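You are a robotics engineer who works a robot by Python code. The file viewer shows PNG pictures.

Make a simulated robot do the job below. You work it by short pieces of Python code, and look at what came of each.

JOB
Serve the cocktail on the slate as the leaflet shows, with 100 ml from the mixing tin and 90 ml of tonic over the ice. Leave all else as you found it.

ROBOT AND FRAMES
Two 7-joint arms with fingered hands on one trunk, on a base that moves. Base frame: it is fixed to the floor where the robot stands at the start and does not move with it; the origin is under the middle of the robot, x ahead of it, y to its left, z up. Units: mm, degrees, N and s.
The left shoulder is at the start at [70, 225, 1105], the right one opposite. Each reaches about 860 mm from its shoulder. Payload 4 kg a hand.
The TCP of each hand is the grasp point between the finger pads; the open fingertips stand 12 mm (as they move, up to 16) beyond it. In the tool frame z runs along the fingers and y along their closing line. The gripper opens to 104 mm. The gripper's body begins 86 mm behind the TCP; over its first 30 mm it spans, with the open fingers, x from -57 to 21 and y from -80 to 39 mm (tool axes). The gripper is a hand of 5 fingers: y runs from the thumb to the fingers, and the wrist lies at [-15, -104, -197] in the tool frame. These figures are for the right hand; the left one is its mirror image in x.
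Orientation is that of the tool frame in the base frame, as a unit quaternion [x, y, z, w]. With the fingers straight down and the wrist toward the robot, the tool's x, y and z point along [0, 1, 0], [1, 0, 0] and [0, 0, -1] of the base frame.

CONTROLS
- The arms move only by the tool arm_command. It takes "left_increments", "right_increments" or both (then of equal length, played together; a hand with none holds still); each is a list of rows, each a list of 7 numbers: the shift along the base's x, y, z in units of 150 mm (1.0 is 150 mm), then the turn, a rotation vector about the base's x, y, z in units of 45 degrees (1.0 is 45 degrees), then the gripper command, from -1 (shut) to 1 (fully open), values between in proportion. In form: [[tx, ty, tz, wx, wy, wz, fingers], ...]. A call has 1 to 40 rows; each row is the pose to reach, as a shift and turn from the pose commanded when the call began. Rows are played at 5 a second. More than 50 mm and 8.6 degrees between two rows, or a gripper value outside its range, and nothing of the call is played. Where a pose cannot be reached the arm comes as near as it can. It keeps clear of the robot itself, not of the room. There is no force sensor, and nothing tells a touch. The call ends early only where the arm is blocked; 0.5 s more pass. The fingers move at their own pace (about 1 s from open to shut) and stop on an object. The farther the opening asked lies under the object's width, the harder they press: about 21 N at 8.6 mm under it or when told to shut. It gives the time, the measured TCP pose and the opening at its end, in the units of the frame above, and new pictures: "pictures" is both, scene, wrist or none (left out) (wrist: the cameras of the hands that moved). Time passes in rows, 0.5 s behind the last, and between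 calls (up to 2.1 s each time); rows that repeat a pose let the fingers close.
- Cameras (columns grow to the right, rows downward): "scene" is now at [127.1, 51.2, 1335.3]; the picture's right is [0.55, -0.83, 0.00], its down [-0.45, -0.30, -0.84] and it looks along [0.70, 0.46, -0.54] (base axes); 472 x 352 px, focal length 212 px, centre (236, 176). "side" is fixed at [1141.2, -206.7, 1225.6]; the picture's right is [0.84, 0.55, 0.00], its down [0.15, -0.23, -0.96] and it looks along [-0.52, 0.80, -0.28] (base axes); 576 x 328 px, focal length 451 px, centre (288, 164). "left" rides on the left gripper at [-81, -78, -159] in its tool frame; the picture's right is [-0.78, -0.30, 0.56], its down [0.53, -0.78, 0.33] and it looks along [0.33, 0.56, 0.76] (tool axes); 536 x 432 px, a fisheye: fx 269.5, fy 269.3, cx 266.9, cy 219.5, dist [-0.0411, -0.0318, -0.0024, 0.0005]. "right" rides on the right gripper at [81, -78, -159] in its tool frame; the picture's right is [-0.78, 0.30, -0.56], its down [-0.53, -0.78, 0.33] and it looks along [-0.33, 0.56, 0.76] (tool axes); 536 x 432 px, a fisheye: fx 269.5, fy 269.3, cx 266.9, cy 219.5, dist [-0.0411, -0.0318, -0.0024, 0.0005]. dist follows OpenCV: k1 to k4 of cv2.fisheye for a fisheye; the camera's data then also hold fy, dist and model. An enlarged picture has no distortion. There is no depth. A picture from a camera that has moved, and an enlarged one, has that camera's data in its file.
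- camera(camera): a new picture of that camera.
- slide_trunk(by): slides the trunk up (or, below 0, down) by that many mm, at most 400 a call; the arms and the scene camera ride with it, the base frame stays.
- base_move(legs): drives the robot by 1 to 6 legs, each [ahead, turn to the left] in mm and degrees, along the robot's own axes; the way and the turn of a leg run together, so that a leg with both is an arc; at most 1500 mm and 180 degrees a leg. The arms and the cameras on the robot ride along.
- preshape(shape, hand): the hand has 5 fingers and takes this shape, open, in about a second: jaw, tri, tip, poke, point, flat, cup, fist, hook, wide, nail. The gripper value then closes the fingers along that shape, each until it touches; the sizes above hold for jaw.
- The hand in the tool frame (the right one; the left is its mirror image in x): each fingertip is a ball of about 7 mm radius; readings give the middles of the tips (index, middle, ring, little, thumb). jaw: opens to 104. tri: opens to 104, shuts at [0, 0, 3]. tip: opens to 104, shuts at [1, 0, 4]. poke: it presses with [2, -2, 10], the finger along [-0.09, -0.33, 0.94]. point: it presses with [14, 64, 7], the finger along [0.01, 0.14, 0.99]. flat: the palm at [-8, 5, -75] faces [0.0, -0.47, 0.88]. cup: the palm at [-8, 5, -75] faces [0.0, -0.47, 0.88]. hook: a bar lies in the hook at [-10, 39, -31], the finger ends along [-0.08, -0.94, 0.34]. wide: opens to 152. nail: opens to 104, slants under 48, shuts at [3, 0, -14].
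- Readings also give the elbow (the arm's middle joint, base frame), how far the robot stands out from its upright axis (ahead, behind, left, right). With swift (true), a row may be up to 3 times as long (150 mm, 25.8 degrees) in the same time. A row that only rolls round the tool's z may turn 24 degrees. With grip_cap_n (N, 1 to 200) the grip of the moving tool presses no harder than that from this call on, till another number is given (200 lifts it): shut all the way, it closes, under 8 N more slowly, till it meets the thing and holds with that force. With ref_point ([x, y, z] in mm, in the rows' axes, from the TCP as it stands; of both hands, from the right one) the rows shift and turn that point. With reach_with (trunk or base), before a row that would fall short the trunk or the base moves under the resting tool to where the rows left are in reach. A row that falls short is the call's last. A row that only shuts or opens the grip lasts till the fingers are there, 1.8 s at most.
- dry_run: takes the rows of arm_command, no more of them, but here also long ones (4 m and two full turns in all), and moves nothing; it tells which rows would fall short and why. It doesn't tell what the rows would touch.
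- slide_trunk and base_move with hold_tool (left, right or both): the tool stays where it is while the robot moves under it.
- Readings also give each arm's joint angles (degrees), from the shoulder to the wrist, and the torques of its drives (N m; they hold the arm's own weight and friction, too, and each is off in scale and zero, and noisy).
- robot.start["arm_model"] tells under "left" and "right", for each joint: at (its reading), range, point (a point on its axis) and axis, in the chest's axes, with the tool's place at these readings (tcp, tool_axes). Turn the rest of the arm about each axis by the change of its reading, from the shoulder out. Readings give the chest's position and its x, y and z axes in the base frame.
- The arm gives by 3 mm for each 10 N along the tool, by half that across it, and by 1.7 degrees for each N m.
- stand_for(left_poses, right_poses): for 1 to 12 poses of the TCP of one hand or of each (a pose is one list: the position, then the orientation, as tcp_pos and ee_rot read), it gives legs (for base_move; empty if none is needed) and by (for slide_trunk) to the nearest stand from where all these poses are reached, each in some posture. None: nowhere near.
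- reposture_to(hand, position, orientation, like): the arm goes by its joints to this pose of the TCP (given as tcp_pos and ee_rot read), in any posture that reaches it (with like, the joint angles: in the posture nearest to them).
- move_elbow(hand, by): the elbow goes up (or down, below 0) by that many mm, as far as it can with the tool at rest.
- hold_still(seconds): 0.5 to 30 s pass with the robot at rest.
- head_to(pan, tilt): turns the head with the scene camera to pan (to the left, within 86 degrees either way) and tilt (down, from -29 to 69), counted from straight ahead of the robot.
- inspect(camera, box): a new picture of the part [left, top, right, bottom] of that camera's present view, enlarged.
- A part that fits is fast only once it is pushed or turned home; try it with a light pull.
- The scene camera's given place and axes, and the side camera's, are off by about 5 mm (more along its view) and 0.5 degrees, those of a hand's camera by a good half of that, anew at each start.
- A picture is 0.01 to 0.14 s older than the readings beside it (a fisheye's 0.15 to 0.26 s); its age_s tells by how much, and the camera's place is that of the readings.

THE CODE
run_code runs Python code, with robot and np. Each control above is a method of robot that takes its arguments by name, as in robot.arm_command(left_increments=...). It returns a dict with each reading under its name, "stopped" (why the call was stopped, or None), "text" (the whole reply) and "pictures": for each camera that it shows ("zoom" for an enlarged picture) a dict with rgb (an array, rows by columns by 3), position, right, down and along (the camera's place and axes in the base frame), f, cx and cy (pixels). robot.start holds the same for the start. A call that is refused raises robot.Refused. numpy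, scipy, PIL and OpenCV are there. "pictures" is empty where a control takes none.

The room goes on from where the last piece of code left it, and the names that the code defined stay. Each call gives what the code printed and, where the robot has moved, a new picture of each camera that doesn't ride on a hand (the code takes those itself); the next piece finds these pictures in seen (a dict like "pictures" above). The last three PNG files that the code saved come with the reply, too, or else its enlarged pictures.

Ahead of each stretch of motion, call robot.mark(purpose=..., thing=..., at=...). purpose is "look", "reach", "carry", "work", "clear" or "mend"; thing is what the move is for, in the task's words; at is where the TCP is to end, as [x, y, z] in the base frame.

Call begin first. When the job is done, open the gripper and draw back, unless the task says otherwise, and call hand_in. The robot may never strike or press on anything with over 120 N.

Request:
begin()

```text
The code runs in /workdir/runs/start0.
time_s: 0.0
left_tcp_pos: [352.5, 530.1, 974.4]
left_ee_rot: [0.707, 0.708, 0.0, 0.0]
left_gripper_width: 103.4
left_shape: jaw
left_fingertips: [[-5.8, 57.9, 3.5], [11.3, 58.8, 4.3], [28.1, 60.4, 0.5], [43.5, 56.9, -19.2], [-0.7, -58.9, 2.2]]
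left_joint angles: [-17.8, 58.3, 61.1, 116.6, 75.0, -99.6, -1.8]
left_joint torques: [3.36, 13.97, 5.57, 2.23, 0.05, 0.85, -0.03]
left_elbow: [30.7, 513.9, 953.1]
right_tcp_pos: [502.5, 84.7, 1069.6]
right_ee_rot: [0.707, 0.707, 0.0, 0.0]
right_gripper_width: 103.6
right_shape: jaw
right_fingertips: [[6.1, 58.0, 3.1], [-10.7, 59.1, 4.7], [-27.7, 59.6, 0.0], [-42.6, 56.6, -18.4], [-0.2, -58.6, 1.9]]
right_joint angles: [110.0, 5.5, -83.0, 93.2, -106.7, 96.0, -94.3]
right_joint torques: [15.09, 2.66, 6.06, -1.91, -0.49, 0.14, -0.06]
right_elbow: [380.0, -235.3, 1219.5]
trunk travel left (down, up): [-600.0, 340.0]
robot x, y, heading: [1.6, -1.9, -0.2]
stands out: [578.0, 270.0, 594.0, 308.0]
chest position: [0.6, -0.2, 1105.5]
chest axes: [[1.0, 0.0, -0.0001], [0.0, 1.0, -0.0002], [0.0001, 0.0002, 1.0]]
head pan, tilt: [33.5, 32.8]
at 0 s; pictures: scene, side
```

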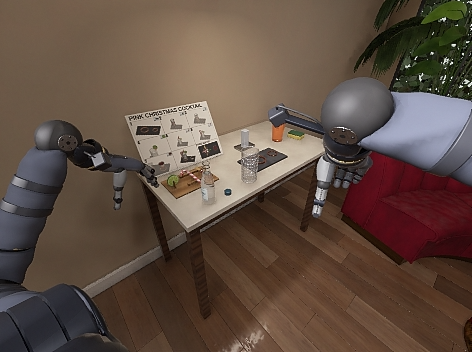

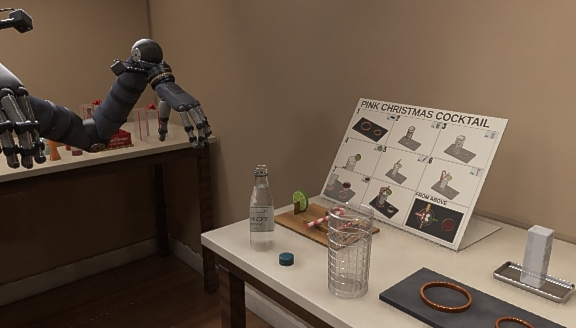

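```python
from PIL import Image
import cv2, json
def save(p,name,scale=1):
    im=Image.fromarray(p['rgb'])
    if scale!=1: im=im.resize((int(im.width*scale),int(im.height*scale)),Image.LANCZOS)
    im.save(name)
print(robot.start.keys())
print(robot.start['arm_model'])
r=robot.inspect(camera='side',box=[320,90,510,255])
print({k:v for k,v in r['pictures']['zoom'].items() if k!='rgb'}, r['pictures']['zoom']['rgb'].shape)
save(r['pictures']['zoom'],'a.png')
r=robot.inspect(camera='scene',box=[115,90,335,240])
save(r['pictures']['zoom'],'b.png')
print({k:v for k,v in r['pictures']['zoom'].items() if k!='rgb'}, r['pictures']['zoom']['rgb'].shape)
```

```text
dict_keys(['stopped', 'text', 'time_s', 'left_tcp_pos', 'left_ee_rot', 'left_gripper_width', 'left_shape', 'left_fingertips', 'left_joint angles', 'left_joint torques', 'left_elbow', 'right_tcp_pos', 'right_ee_rot', 'right_gripper_width', 'right_shape', 'right_fingertips', 'right_joint angles', 'right_joint torques', 'right_elbow', 'trunk travel left (down, up)', 'robot x, y, heading', 'stands out', 'chest position', 'chest axes', 'head pan, tilt', 'pictures', 'arm_model'])
{'left': {'at': [-17.79, 58.3, 61.13, 116.57, 75.02, -99.61, -1.79], 'range': [[-66.0, 170.0], [-23.0, 147.0], [-147.0, 147.0], [2.0, 144.0], [-164.0, 164.0], [-115.0, 115.0], [-172.0, 172.0]], 'point': [[69.8, 154.7, 0.1], [69.8, 224.7, 0.1], [54.0, 309.0, -49.4], [30.6, 514.8, -153.7], [102.0, 537.1, -85.5], [246.7, 543.6, 67.6], [279.8, 543.6, 23.7]], 'axis': [[0.0, -1.0, -0.0002], [0.9522, 0.0001, -0.3055], [0.1605, -0.851, 0.5001], [0.7084, -0.2535, -0.6587], [-0.6865, -0.0307, -0.7265], [0.0248, -0.9995, 0.0188], [-0.602, 0.0001, 0.7985]], 'slides': [False, False, False, False, False, False, False], 'tcp': [351.2, 528.6, -129.6], 'tool_axes':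 [[0.0002, 1.0, 0.0], [1.0, -0.0002, 0.0002], [0.0002, 0.0, -1.0]]}, 'right': {'at': [109.98, 5.54, -83.03, 93.19, -106.7, 95.99, -94.25], 'range': [[-66.0, 170.0], [-23.0, 147.0], [-147.0, 147.0], [2.0, 144.0], [-164.0, 164.0], [-115.0, 115.0], [-172.0, 172.0]], 'point': [[69.8, -155.3, 0.0], [69.8, -225.3, 0.0], [162.4, -234.8, 33.7], [379.5, -237.4, 115.2], [397.9, -139.9, 134.9], [397.2, 69.2, 161.8], [430.3, 69.2, 117.9]], 'axis': [[0.0, -1.0, -0.0002], [0.3418, 0.0002, -0.9398], [0.9354, -0.0967, 0.3401], [-0.3503, -0.121, 0.9288], [-0.0034, 0.9918, 0.1279], [-0.7965, 0.0747, -0.6], [0.6017, -0.0002, -0.7987]], 'slides': [False, False, False, False, False, False, False], 'tcp': [501.6, 84.2, -35.5], 'tool_axes': [[0.0005, 1.0, 0.0001], [1.0, -0.0005, -0.0002], [-0.0002, 0.0001, -1.0]]}}
{'position': array([1141.2, -206.7, 1225.6]), 'right': array([0.8382, 0.5454, 0.    ]), 'down': array([ 0.1526, -0.2345, -0.9601]), 'along': array([-0.5237,  0.8047, -0.2797]), 'f': 895.7, 'cx': 35.5, 'cy': 147.1, 'age_s': 0.028} (328, 576, 3)
{'position': array([ 127.1,   51.2, 1335.3]), 'right': array([ 5.519e-01, -8.339e-01,  1.000e-04]), 'down': array([-0.4514, -0.2988, -0.8408]), 'along': array([ 0.7012,  0.464 , -0.5413]), 'f': 455.2, 'cx': 259.6, 'cy': 199.6, 'age_s': 0.022} (352, 472, 3)
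at 0 s; pictures: a.png, b.png
```

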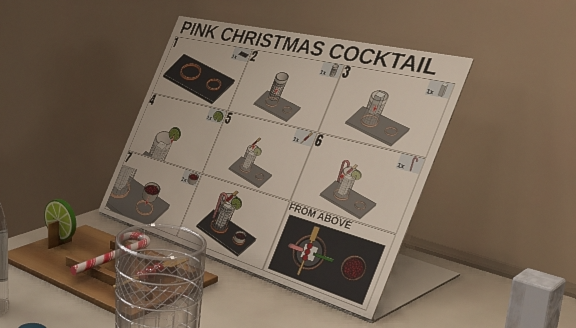

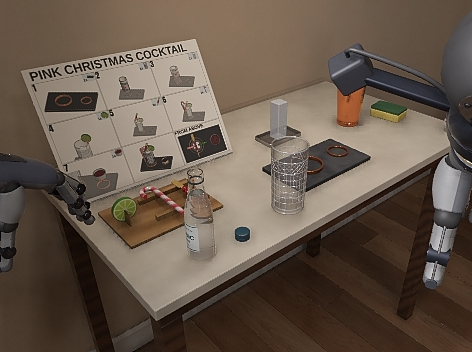

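```python
def zoom(cam,box,name=None,scale=1):
    r=robot.inspect(camera=cam,box=[int(b) for b in box]); p=r['pictures']['zoom']
    if name: save(p,name,scale)
    return p
p=zoom('side',[345,100,441,155],'a.png',2)
p=zoom('side',[415,115,511,170],'b.png',2)
p=zoom('side',[330,140,426,195],'c.png',2)
```

```text
at 0 s; pictures: a.png, b.png, c.png
```

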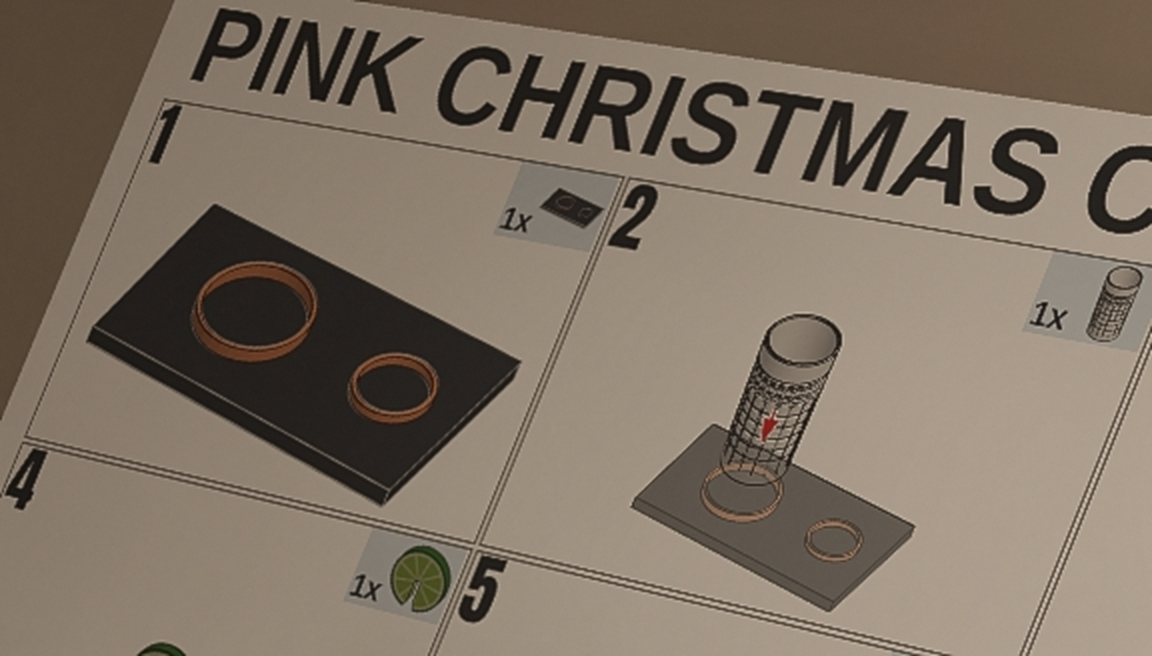

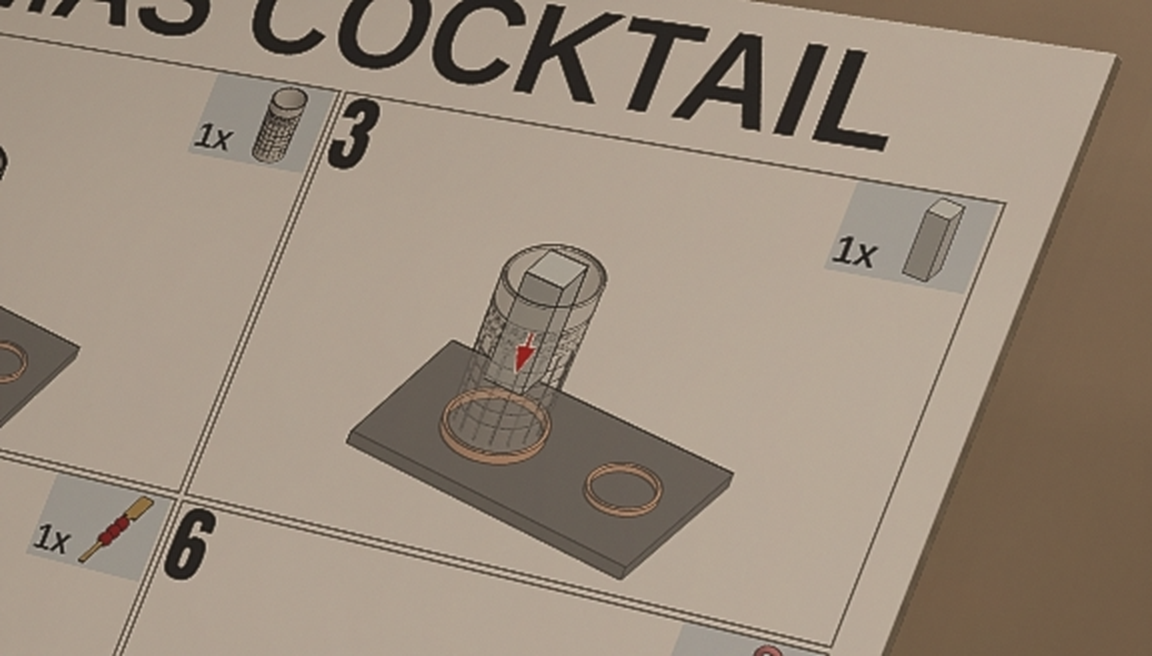

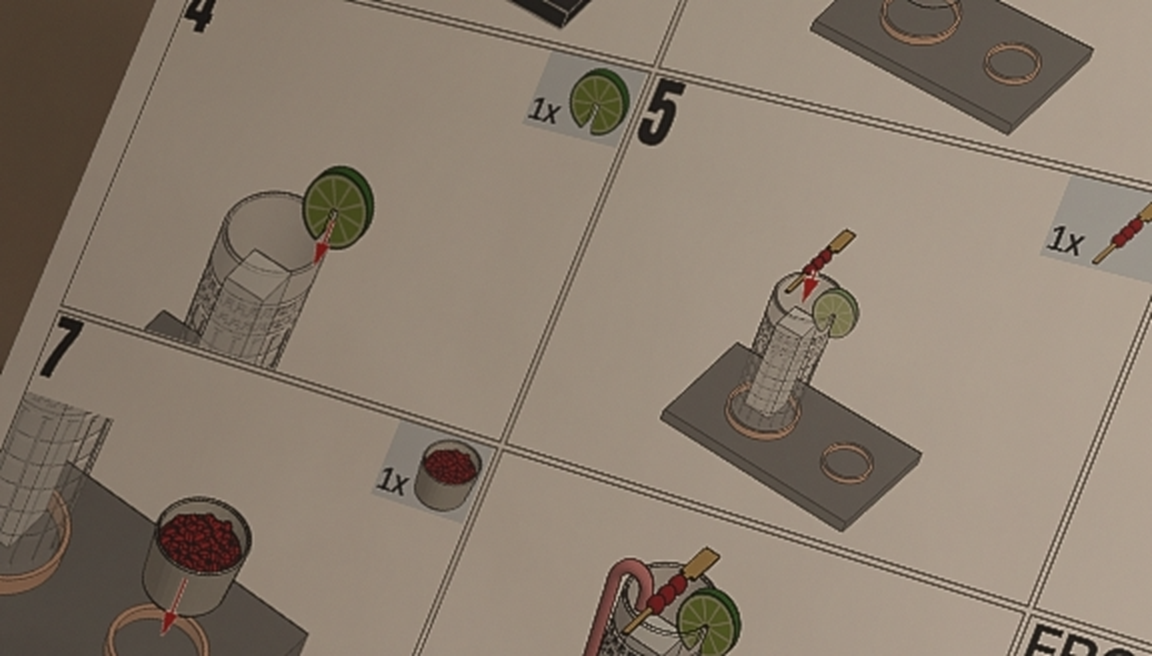

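```python
p=zoom('side',[400,150,496,205],'a.png',2)
p=zoom('side',[320,170,416,225],'b.png',2)
p=zoom('side',[390,188,486,243],'c.png',2)
```

```text
at 0 s; pictures: a.png, b.png, c.png
```

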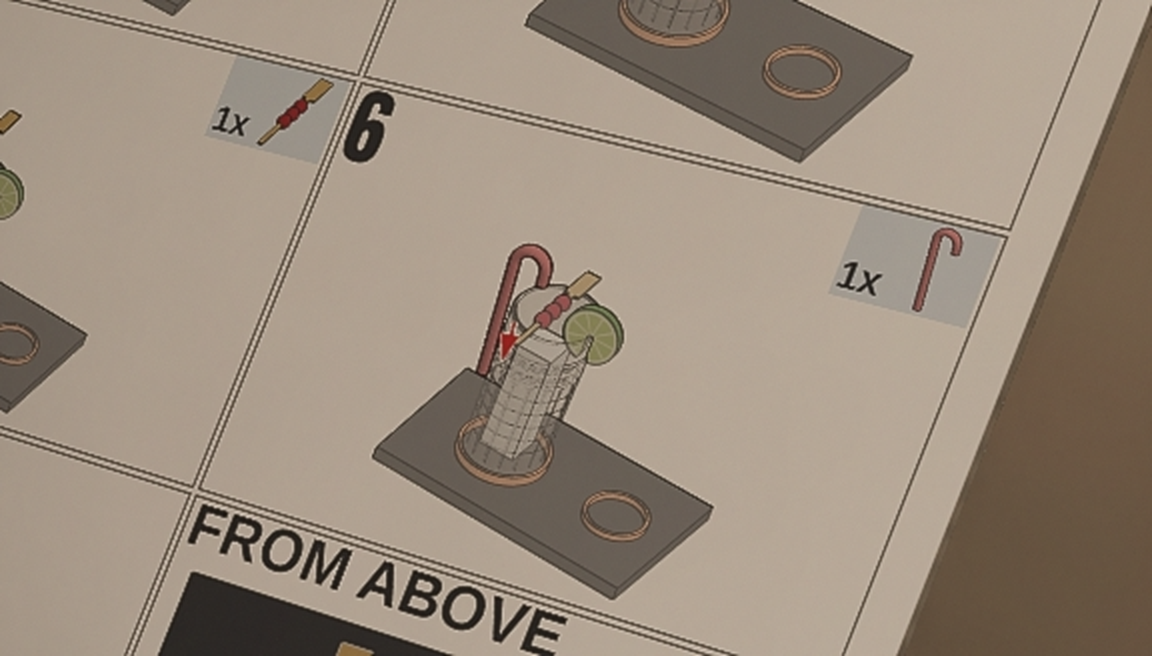

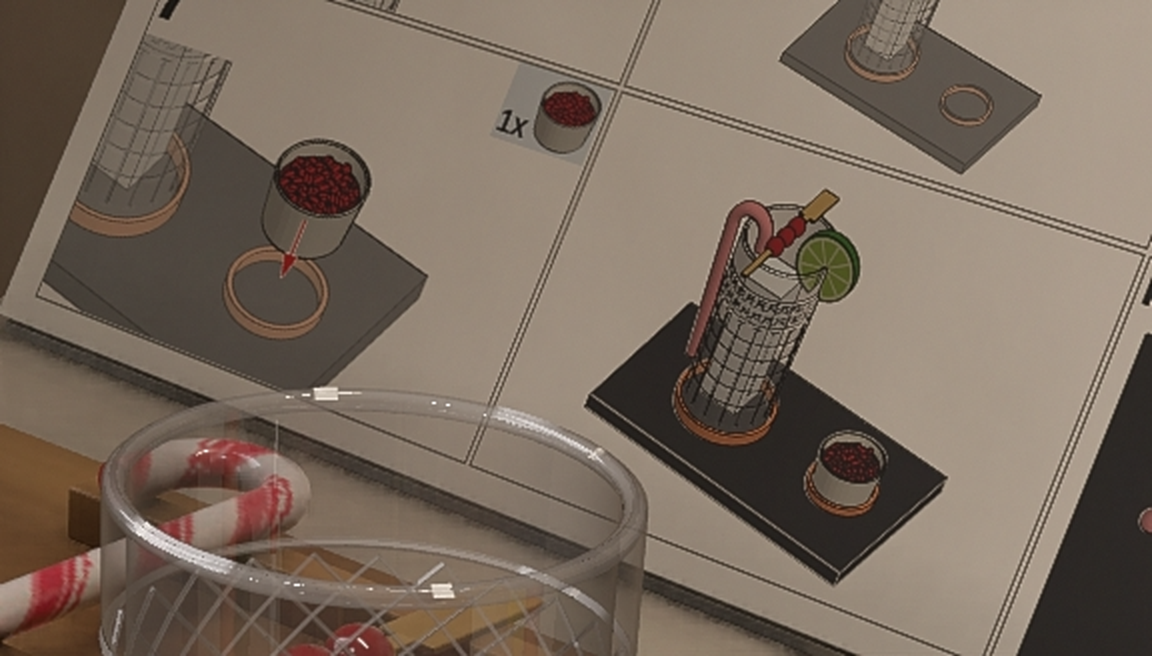

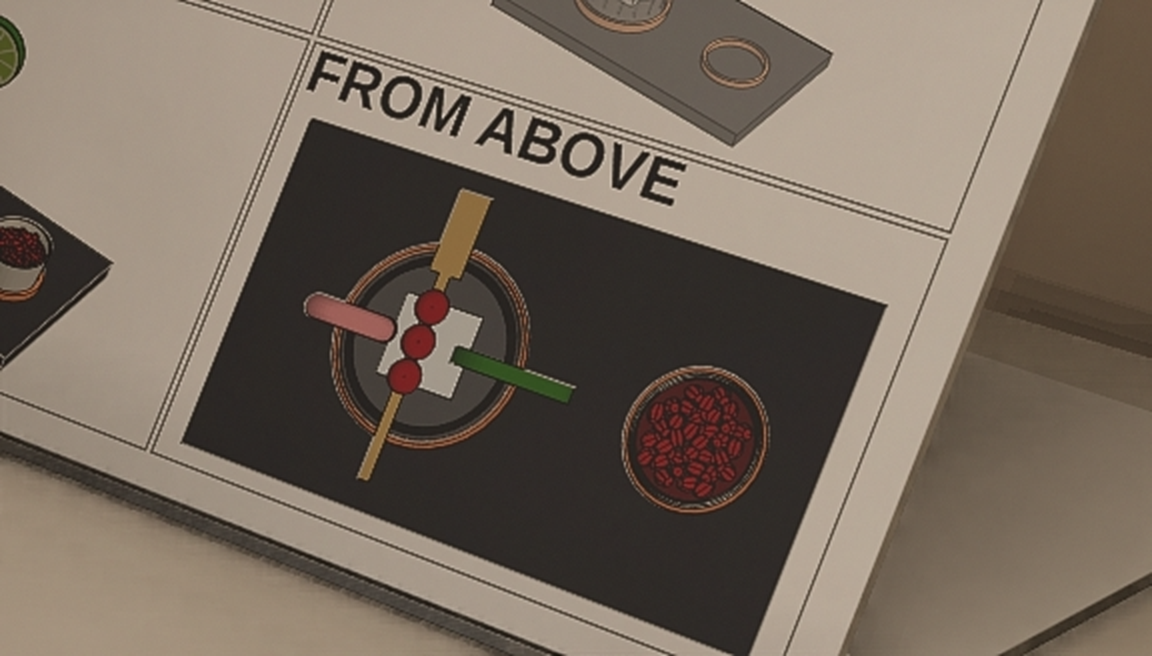

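```python
p=zoom('side',[265,180,385,260],'a.png',2)
p=zoom('side',[220,155,400,305],'b.png',2)
p=zoom('side',[376,214,576,328],'c.png',2)
```

```text
at 0 s; pictures: a.png, b.png, c.png
```

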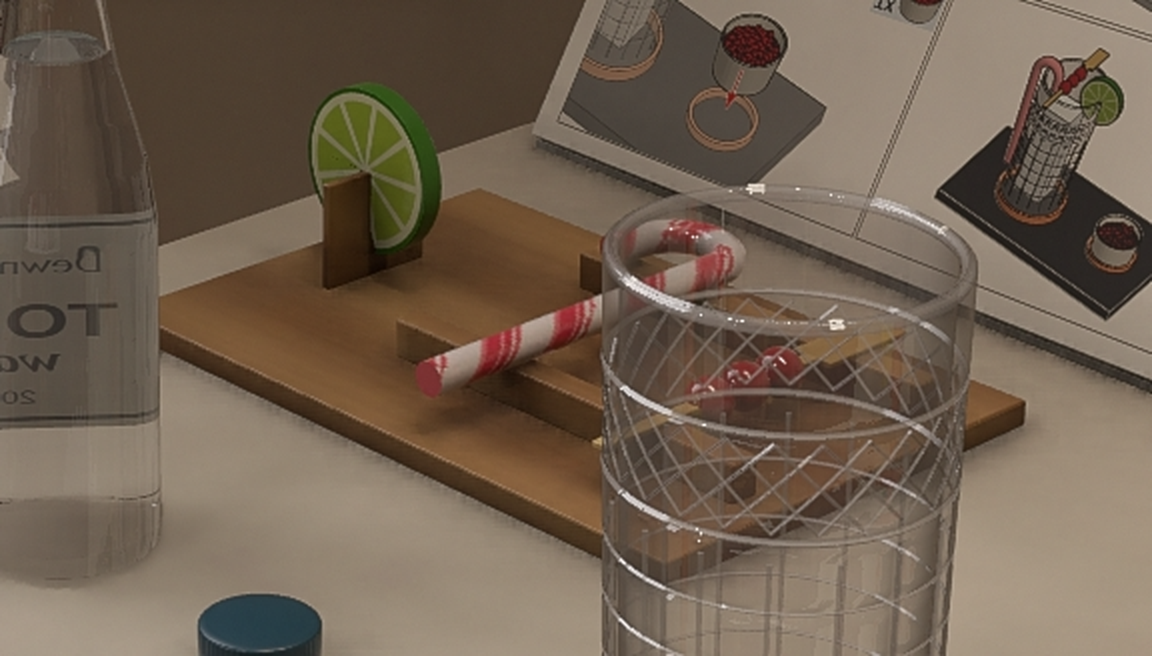

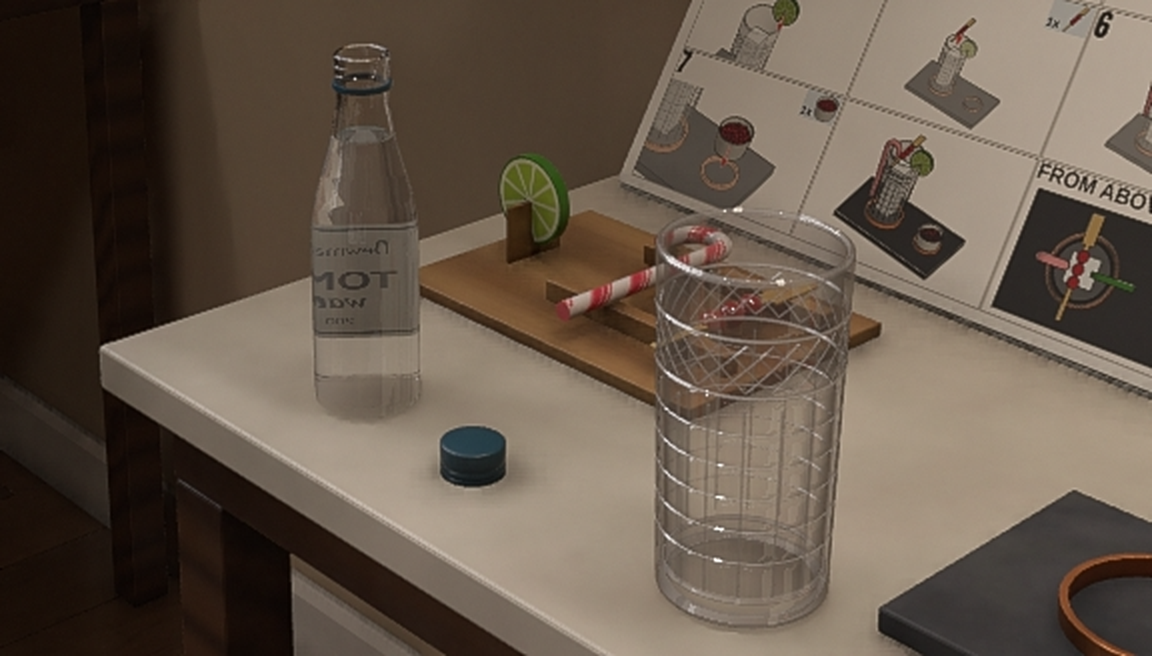

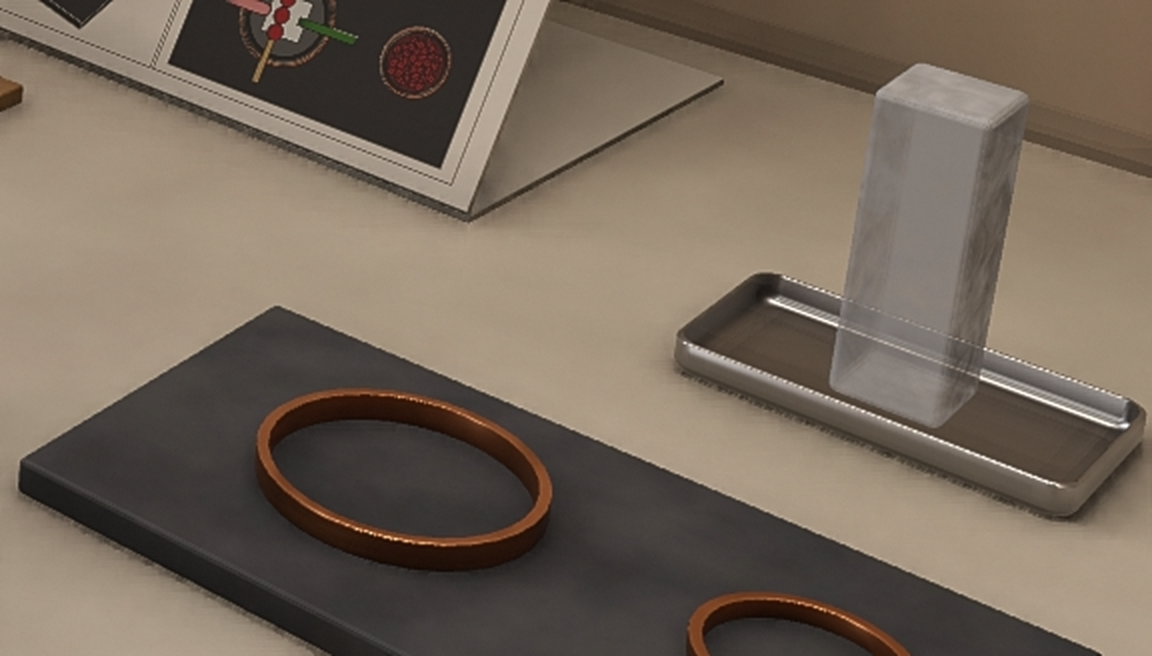

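```python
p=zoom('scene',[155,150,235,210],'a.png',2)
p=zoom('scene',[220,120,300,190],'b.png',2)
p=zoom('scene',[255,95,335,155],'c.png',2)
```

```text
at 0 s; pictures: a.png, b.png, c.png
```

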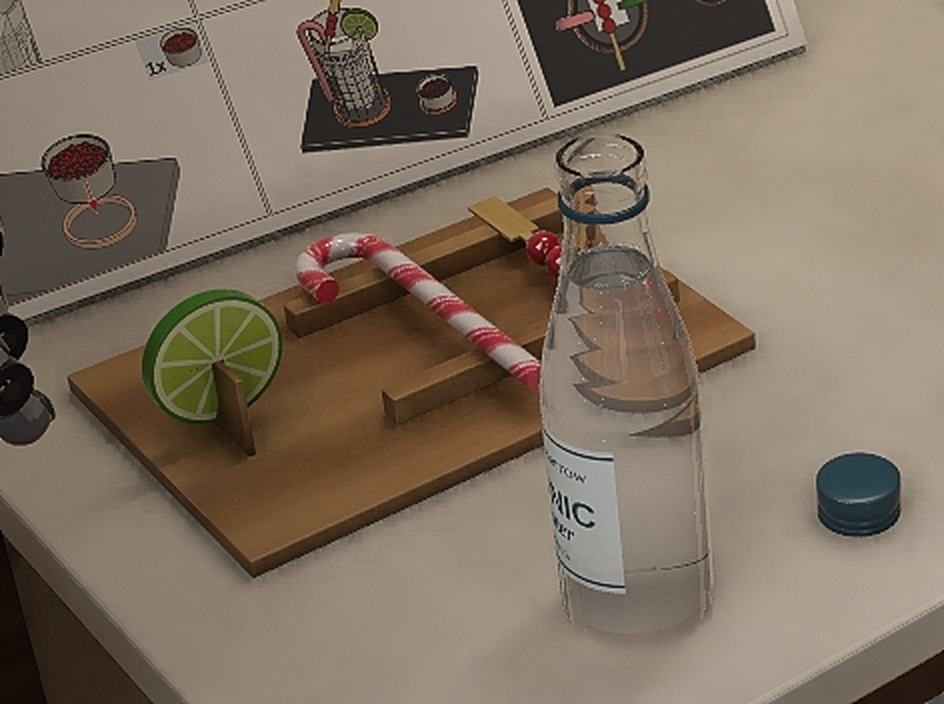

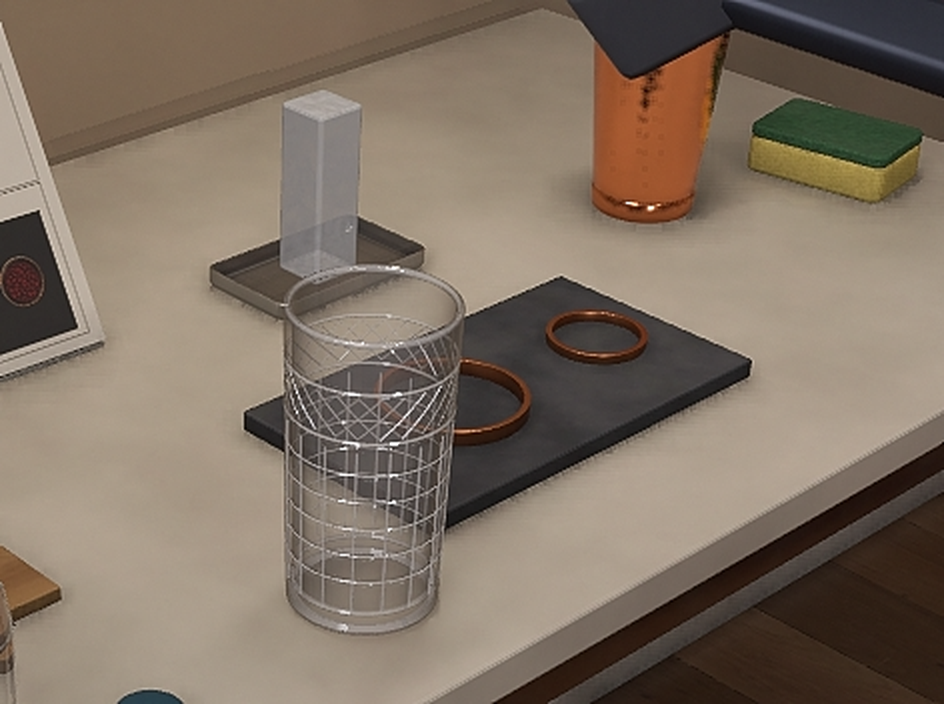

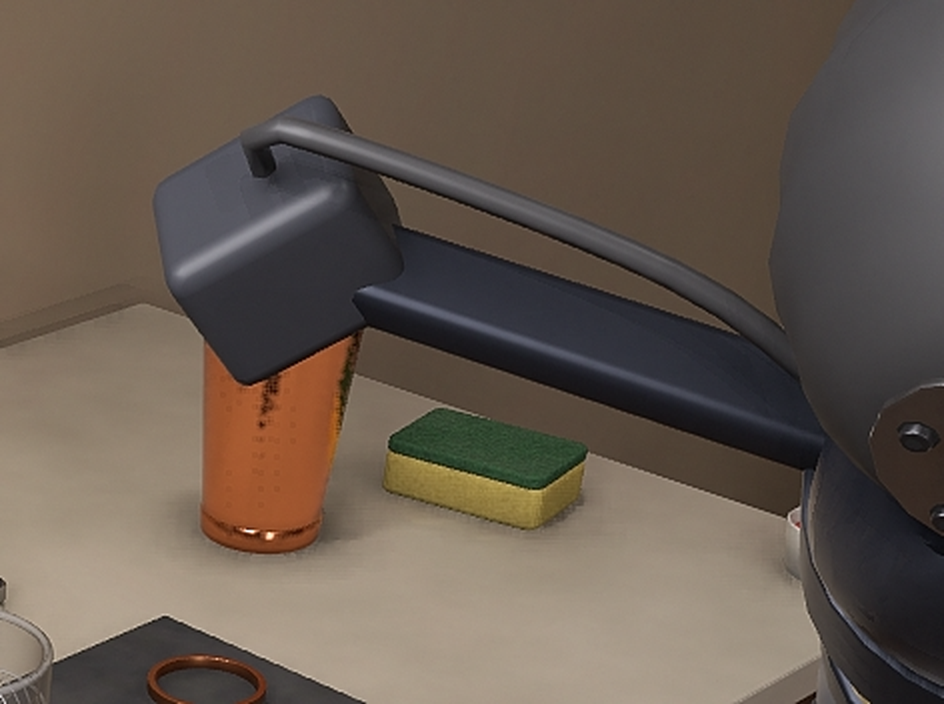

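```python
from scipy.spatial.transform import Rotation as Rot, Slerp
np.set_printoptions(precision=1,suppress=True,linewidth=160)
def cam(c,name=None,scale=1):
    r=robot.camera(camera=c); p=r['pictures'][c]
    if name: save(p,name,scale)
    return p
pl=cam('left','a.png',2); pr=cam('right','b.png',2)
print({k:v for k,v in pl.items() if k!='rgb'})
ps=cam('scene','c.png',2)
```

```text
{'position': array([ 273.3,  448.9, 1135.7]), 'right': array([-0.3, -0.8, -0.6]), 'down': array([-0.8,  0.5, -0.3]), 'along': array([ 0.6,  0.3, -0.8]), 'f': 269.5, 'cx': 266.9, 'cy': 219.5, 'fy': 269.3, 'dist': array([-0., -0., -0.,  0.]), 'model': 'fisheye', 'age_s': 0.208}
at 0 s; pictures: a.png, b.png, c.png
```

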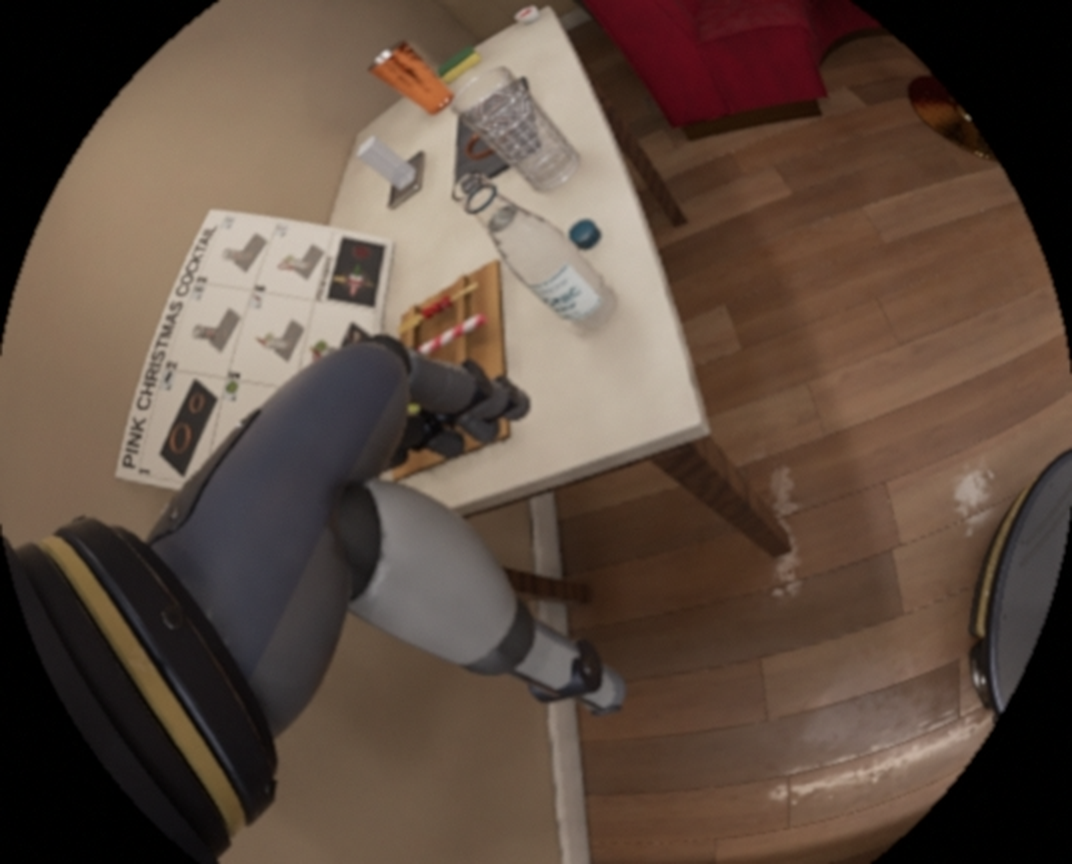

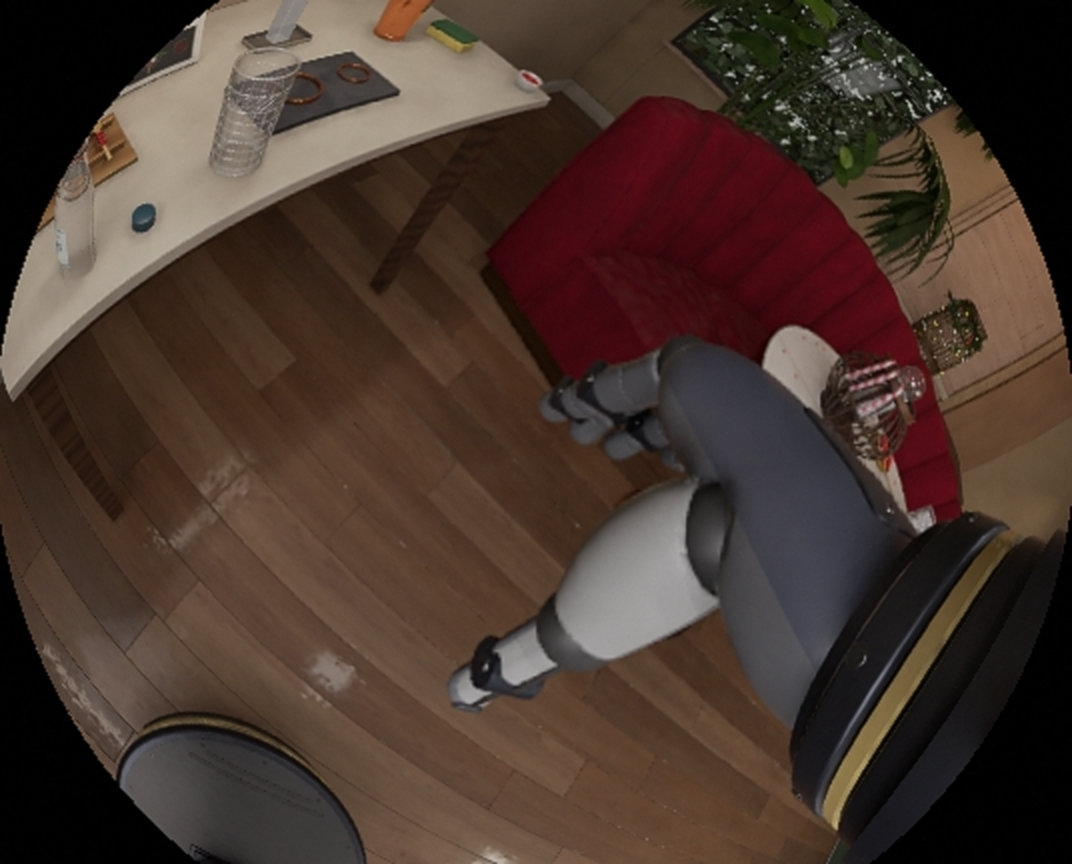

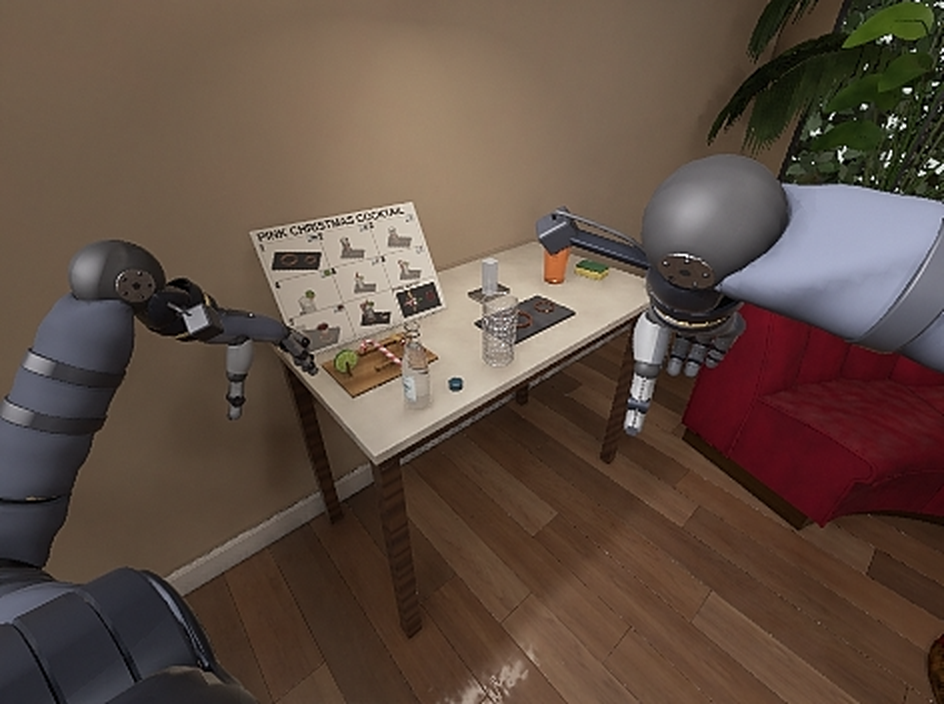

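```python
def ray(p,u,v,s=1):
    # pixel of image enlarged s times
    u=(u+0.5)/s-0.5; v=(v+0.5)/s-0.5
    if p.get('model')=='fisheye':
        K=np.array([[p['f'],0,p['cx']],[0,p['fy'],p['cy']],[0,0,1.]])
        x,y=cv2.fisheye.undistortPoints(np.array([[[u,v]]],float),K,np.array(p['dist'],float)).ravel()
    else:
        x=(u-p['cx'])/p['f']; y=(v-p['cy'])/p['f']
    d=np.array(p['right'])*x+np.array(p['down'])*y+np.array(p['along'])
    return np.array(p['position'],float), d/np.linalg.norm(d)
def proj(p,X,s=1):
    X=np.atleast_2d(X).astype(float)-np.array(p['position'])
    c=np.stack([X@np.array(p['right']),X@np.array(p['down']),X@np.array(p['along'])],1)
    if p.get('model')=='fisheye':
        r=np.hypot(c[:,0],c[:,1]); th=np.arctan2(r,c[:,2]); k=p['dist']
        td=th*(1+k[0]*th**2+k[1]*th**4+k[2]*th**6+k[3]*th**8)
        uv=np.stack([p['f']*td*c[:,0]/r+p['cx'],p['fy']*td*c[:,1]/r+p['cy']],1)
    else:
        uv=np.stack([p['f']*c[:,0]/c[:,2]+p['cx'],p['f']*c[:,1]/c[:,2]+p['cy']],1)
    return (uv+0.5)*s-0.5
def tri(*rays):
    A=np.zeros((3,3)); b=np.zeros(3)
    for o,d in rays:
        M=np.eye(3)-np.outer(d,d); A+=M; b+=M@o
    X=np.linalg.solve(A,b)
    return X,[round(float(np.linalg.norm(np.cross(X-o,d))),1) for o,d in rays]
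def hit(r,z):
    o,d=r; return o+d*(z-o[2])/d[2]
S1=zoom('side',[265,180,385,260]);S2=zoom('side',[220,155,400,305]);S3=zoom('side',[376,214,576,328])
C1=zoom('scene',[155,150,235,210]);C2=zoom('scene',[220,120,300,190]);C3=zoom('scene',[255,95,335,155]); C0=ps
print('table corner',tri(ray(S2,103,348,2),ray(C0,375,461,2)))
print('board near-left top',tri(ray(S1,160,300,2),ray(C1,253,563,2)))
print('board far-left top',tri(ray(S1,480,190,2),ray(C1,68,377,2)))
print('cap top',tri(ray(S2,473,440,2),ray(C1,858,478,2)))
print('bottle top',tri(ray(S2,362,52,2),ray(C1,600,155,2)))
print('glass top',tri(ray(S2,755,243,2),ray(C2,375,305,2)))
print('slate far-left',tri(ray(S3,277,307,2),ray(C2,245,412,2)))
print('slate near-left',tri(ray(S3,20,462,2),ray(C2,447,512,2)))
print('ring big',tri(ray(S3,404,467,2),ray(C2,455,394,2)))
print('ice top',tri(ray(S3,952,95,2),ray(C2,322,104,2)))
print('leaflet corner',tri(ray(S3,470,217,2),ray(C2,104,343,2)))
print('lime',tri(ray(S1,366,168,2),ray(C1,216,363,2)))
```

```text
table corner (array([462.5, 474.7, 783.5]), [0.7, 0.7])
board near-left top (array([557.6, 627.3, 794.9]), [1.3, 1.3])
board far-left top (array([592. , 761.5, 797.5]), [3.1, 3.1])
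cap top (array([699.2, 469.1, 803.9]), [2.7, 2.7])
bottle top (array([615.4, 501.7, 965. ]), [1.9, 1.9])
glass top (array([842. , 450.6, 937.3]), [2.1, 2.1])
slate far-left (array([939.9, 579.1, 800.7]), [3.6, 3.6])
slate near-left (array([905.7, 441.6, 803.7]), [3.8, 3.8])
ring big (array([1002.9,  490.6,  809.4]), [3.5, 3.5])
ice top (array([1118.1,  644.3,  897. ]), [4.2, 4.2])
leaflet corner (array([974.8, 695.7, 793. ]), [3.7, 3.7])
lime (array([598.5, 680.2, 831.6]), [2.3, 2.3])
at 0 s; pictures: 022_zoom.png, 023_zoom.png, 024_zoom.png
```

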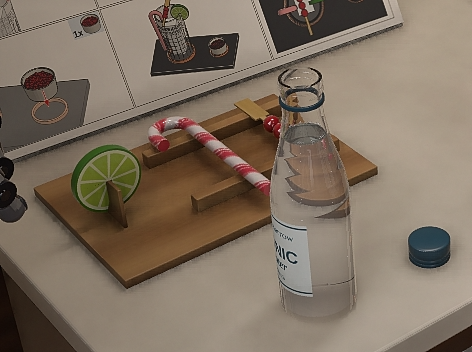

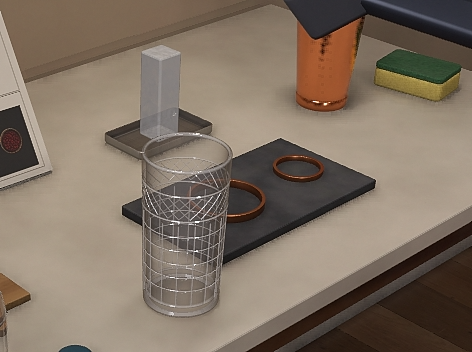

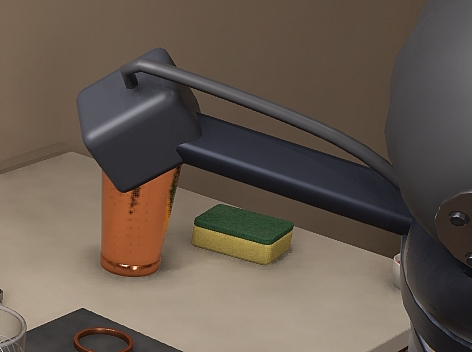

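```python
zt=788
for n,pp,u,v in [('tbl corner',C0,375,461),('edge',C2,430,700),('edge',C2,940,408),('far right corner',C2,545,10),('tin base',C2,644,200),('sponge',C2,835,170),('slate FR',C2,562,287),('slate NR',C2,751,375),('slate NL',C2,447,527),('slate FL',C2,245,427),('glass base',C2,362,595),('bottle base',C1,637,600),('bowl',C3,815,565)]:
    print(n,hit(ray(pp,u,v,2),zt))
for n,pp,u,v in [('tbl NR corner',pr,550,100),('bowl',pr,528,86),('tin',pr,392,32),('tbl NL',pr,12,398)]:
    print(n,hit(ray(pp,u,v,2),zt))
print('bowl',tri(ray(pr,529,78,2),ray(pl,527,13,2)))
print('tin top',tri(ray(pl,391,55,2),ray(C3,280,290,2)))
for n,pp,u,v in [('leg NL',C0,410,635),('leg NR',C0,607,462),('sofa',C0,683,437),('sofa',C0,803,528),('sofa',C0,940,515),('copper',C0,935,680),('sofa',pr,482,275),('sofa',pr,560,395),('leg',pr,378,292),('copper',pl,950,120)]:
    print(n,hit(ray(pp,u,v,2),0))
p=zoom('right',[230,10,300,70],'a.png',2)
p=zoom('left',[170,5,250,70],'b.png',2)
p=zoom('right',[340,130,500,280],'c.png',2)
```

```text
tbl corner [459.3 470.3 788. ]
edge [792.9 388.9 788. ]
edge [1173.5  289.2  788. ]
far right corner [1650.9  760.7  788. ]
tin base [1344.2  537.4  788. ]
sponge [1460.5  452.5  788. ]
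slate FR [1197.4  524.   788. ]
slate NR [1153.5  387.9  788. ]
slate NL [921.6 450.9 788. ]
slate FL [950.9 587.6 788. ]
glass base [847.2 455.  788. ]
bottle base [620.4 507.9 788. ]
bowl [1459.8  269.2  788. ]
tbl NR corner [1448.7  203.2  788. ]
bowl [1441.6  256.4  788. ]
tin [1323.   532.2  788. ]
tbl NL [454.9 461.4 788. ]
bowl (array([1394.2,  261.3,  824.7]), [0.2, 0.2])
tin top (array([1274. ,  516.7,  950.6]), [7.3, 7.3])
leg NL [514.5 521.7   0. ]
leg NR [1464.9  267.2    0. ]
sofa [1794.8   34.     0. ]
sofa [1545.6 -412.9    0. ]
sofa [1885.  -829.1    0. ]
copper [1197.9 -706.6    0. ]
sofa [1751.7   18.4    0. ]
sofa [1520.8 -401.     0. ]
leg [1434.1  256.7    0. ]
copper [1211.3 -868.3    0. ]
at 0 s; pictures: a.png, b.png, c.png
```

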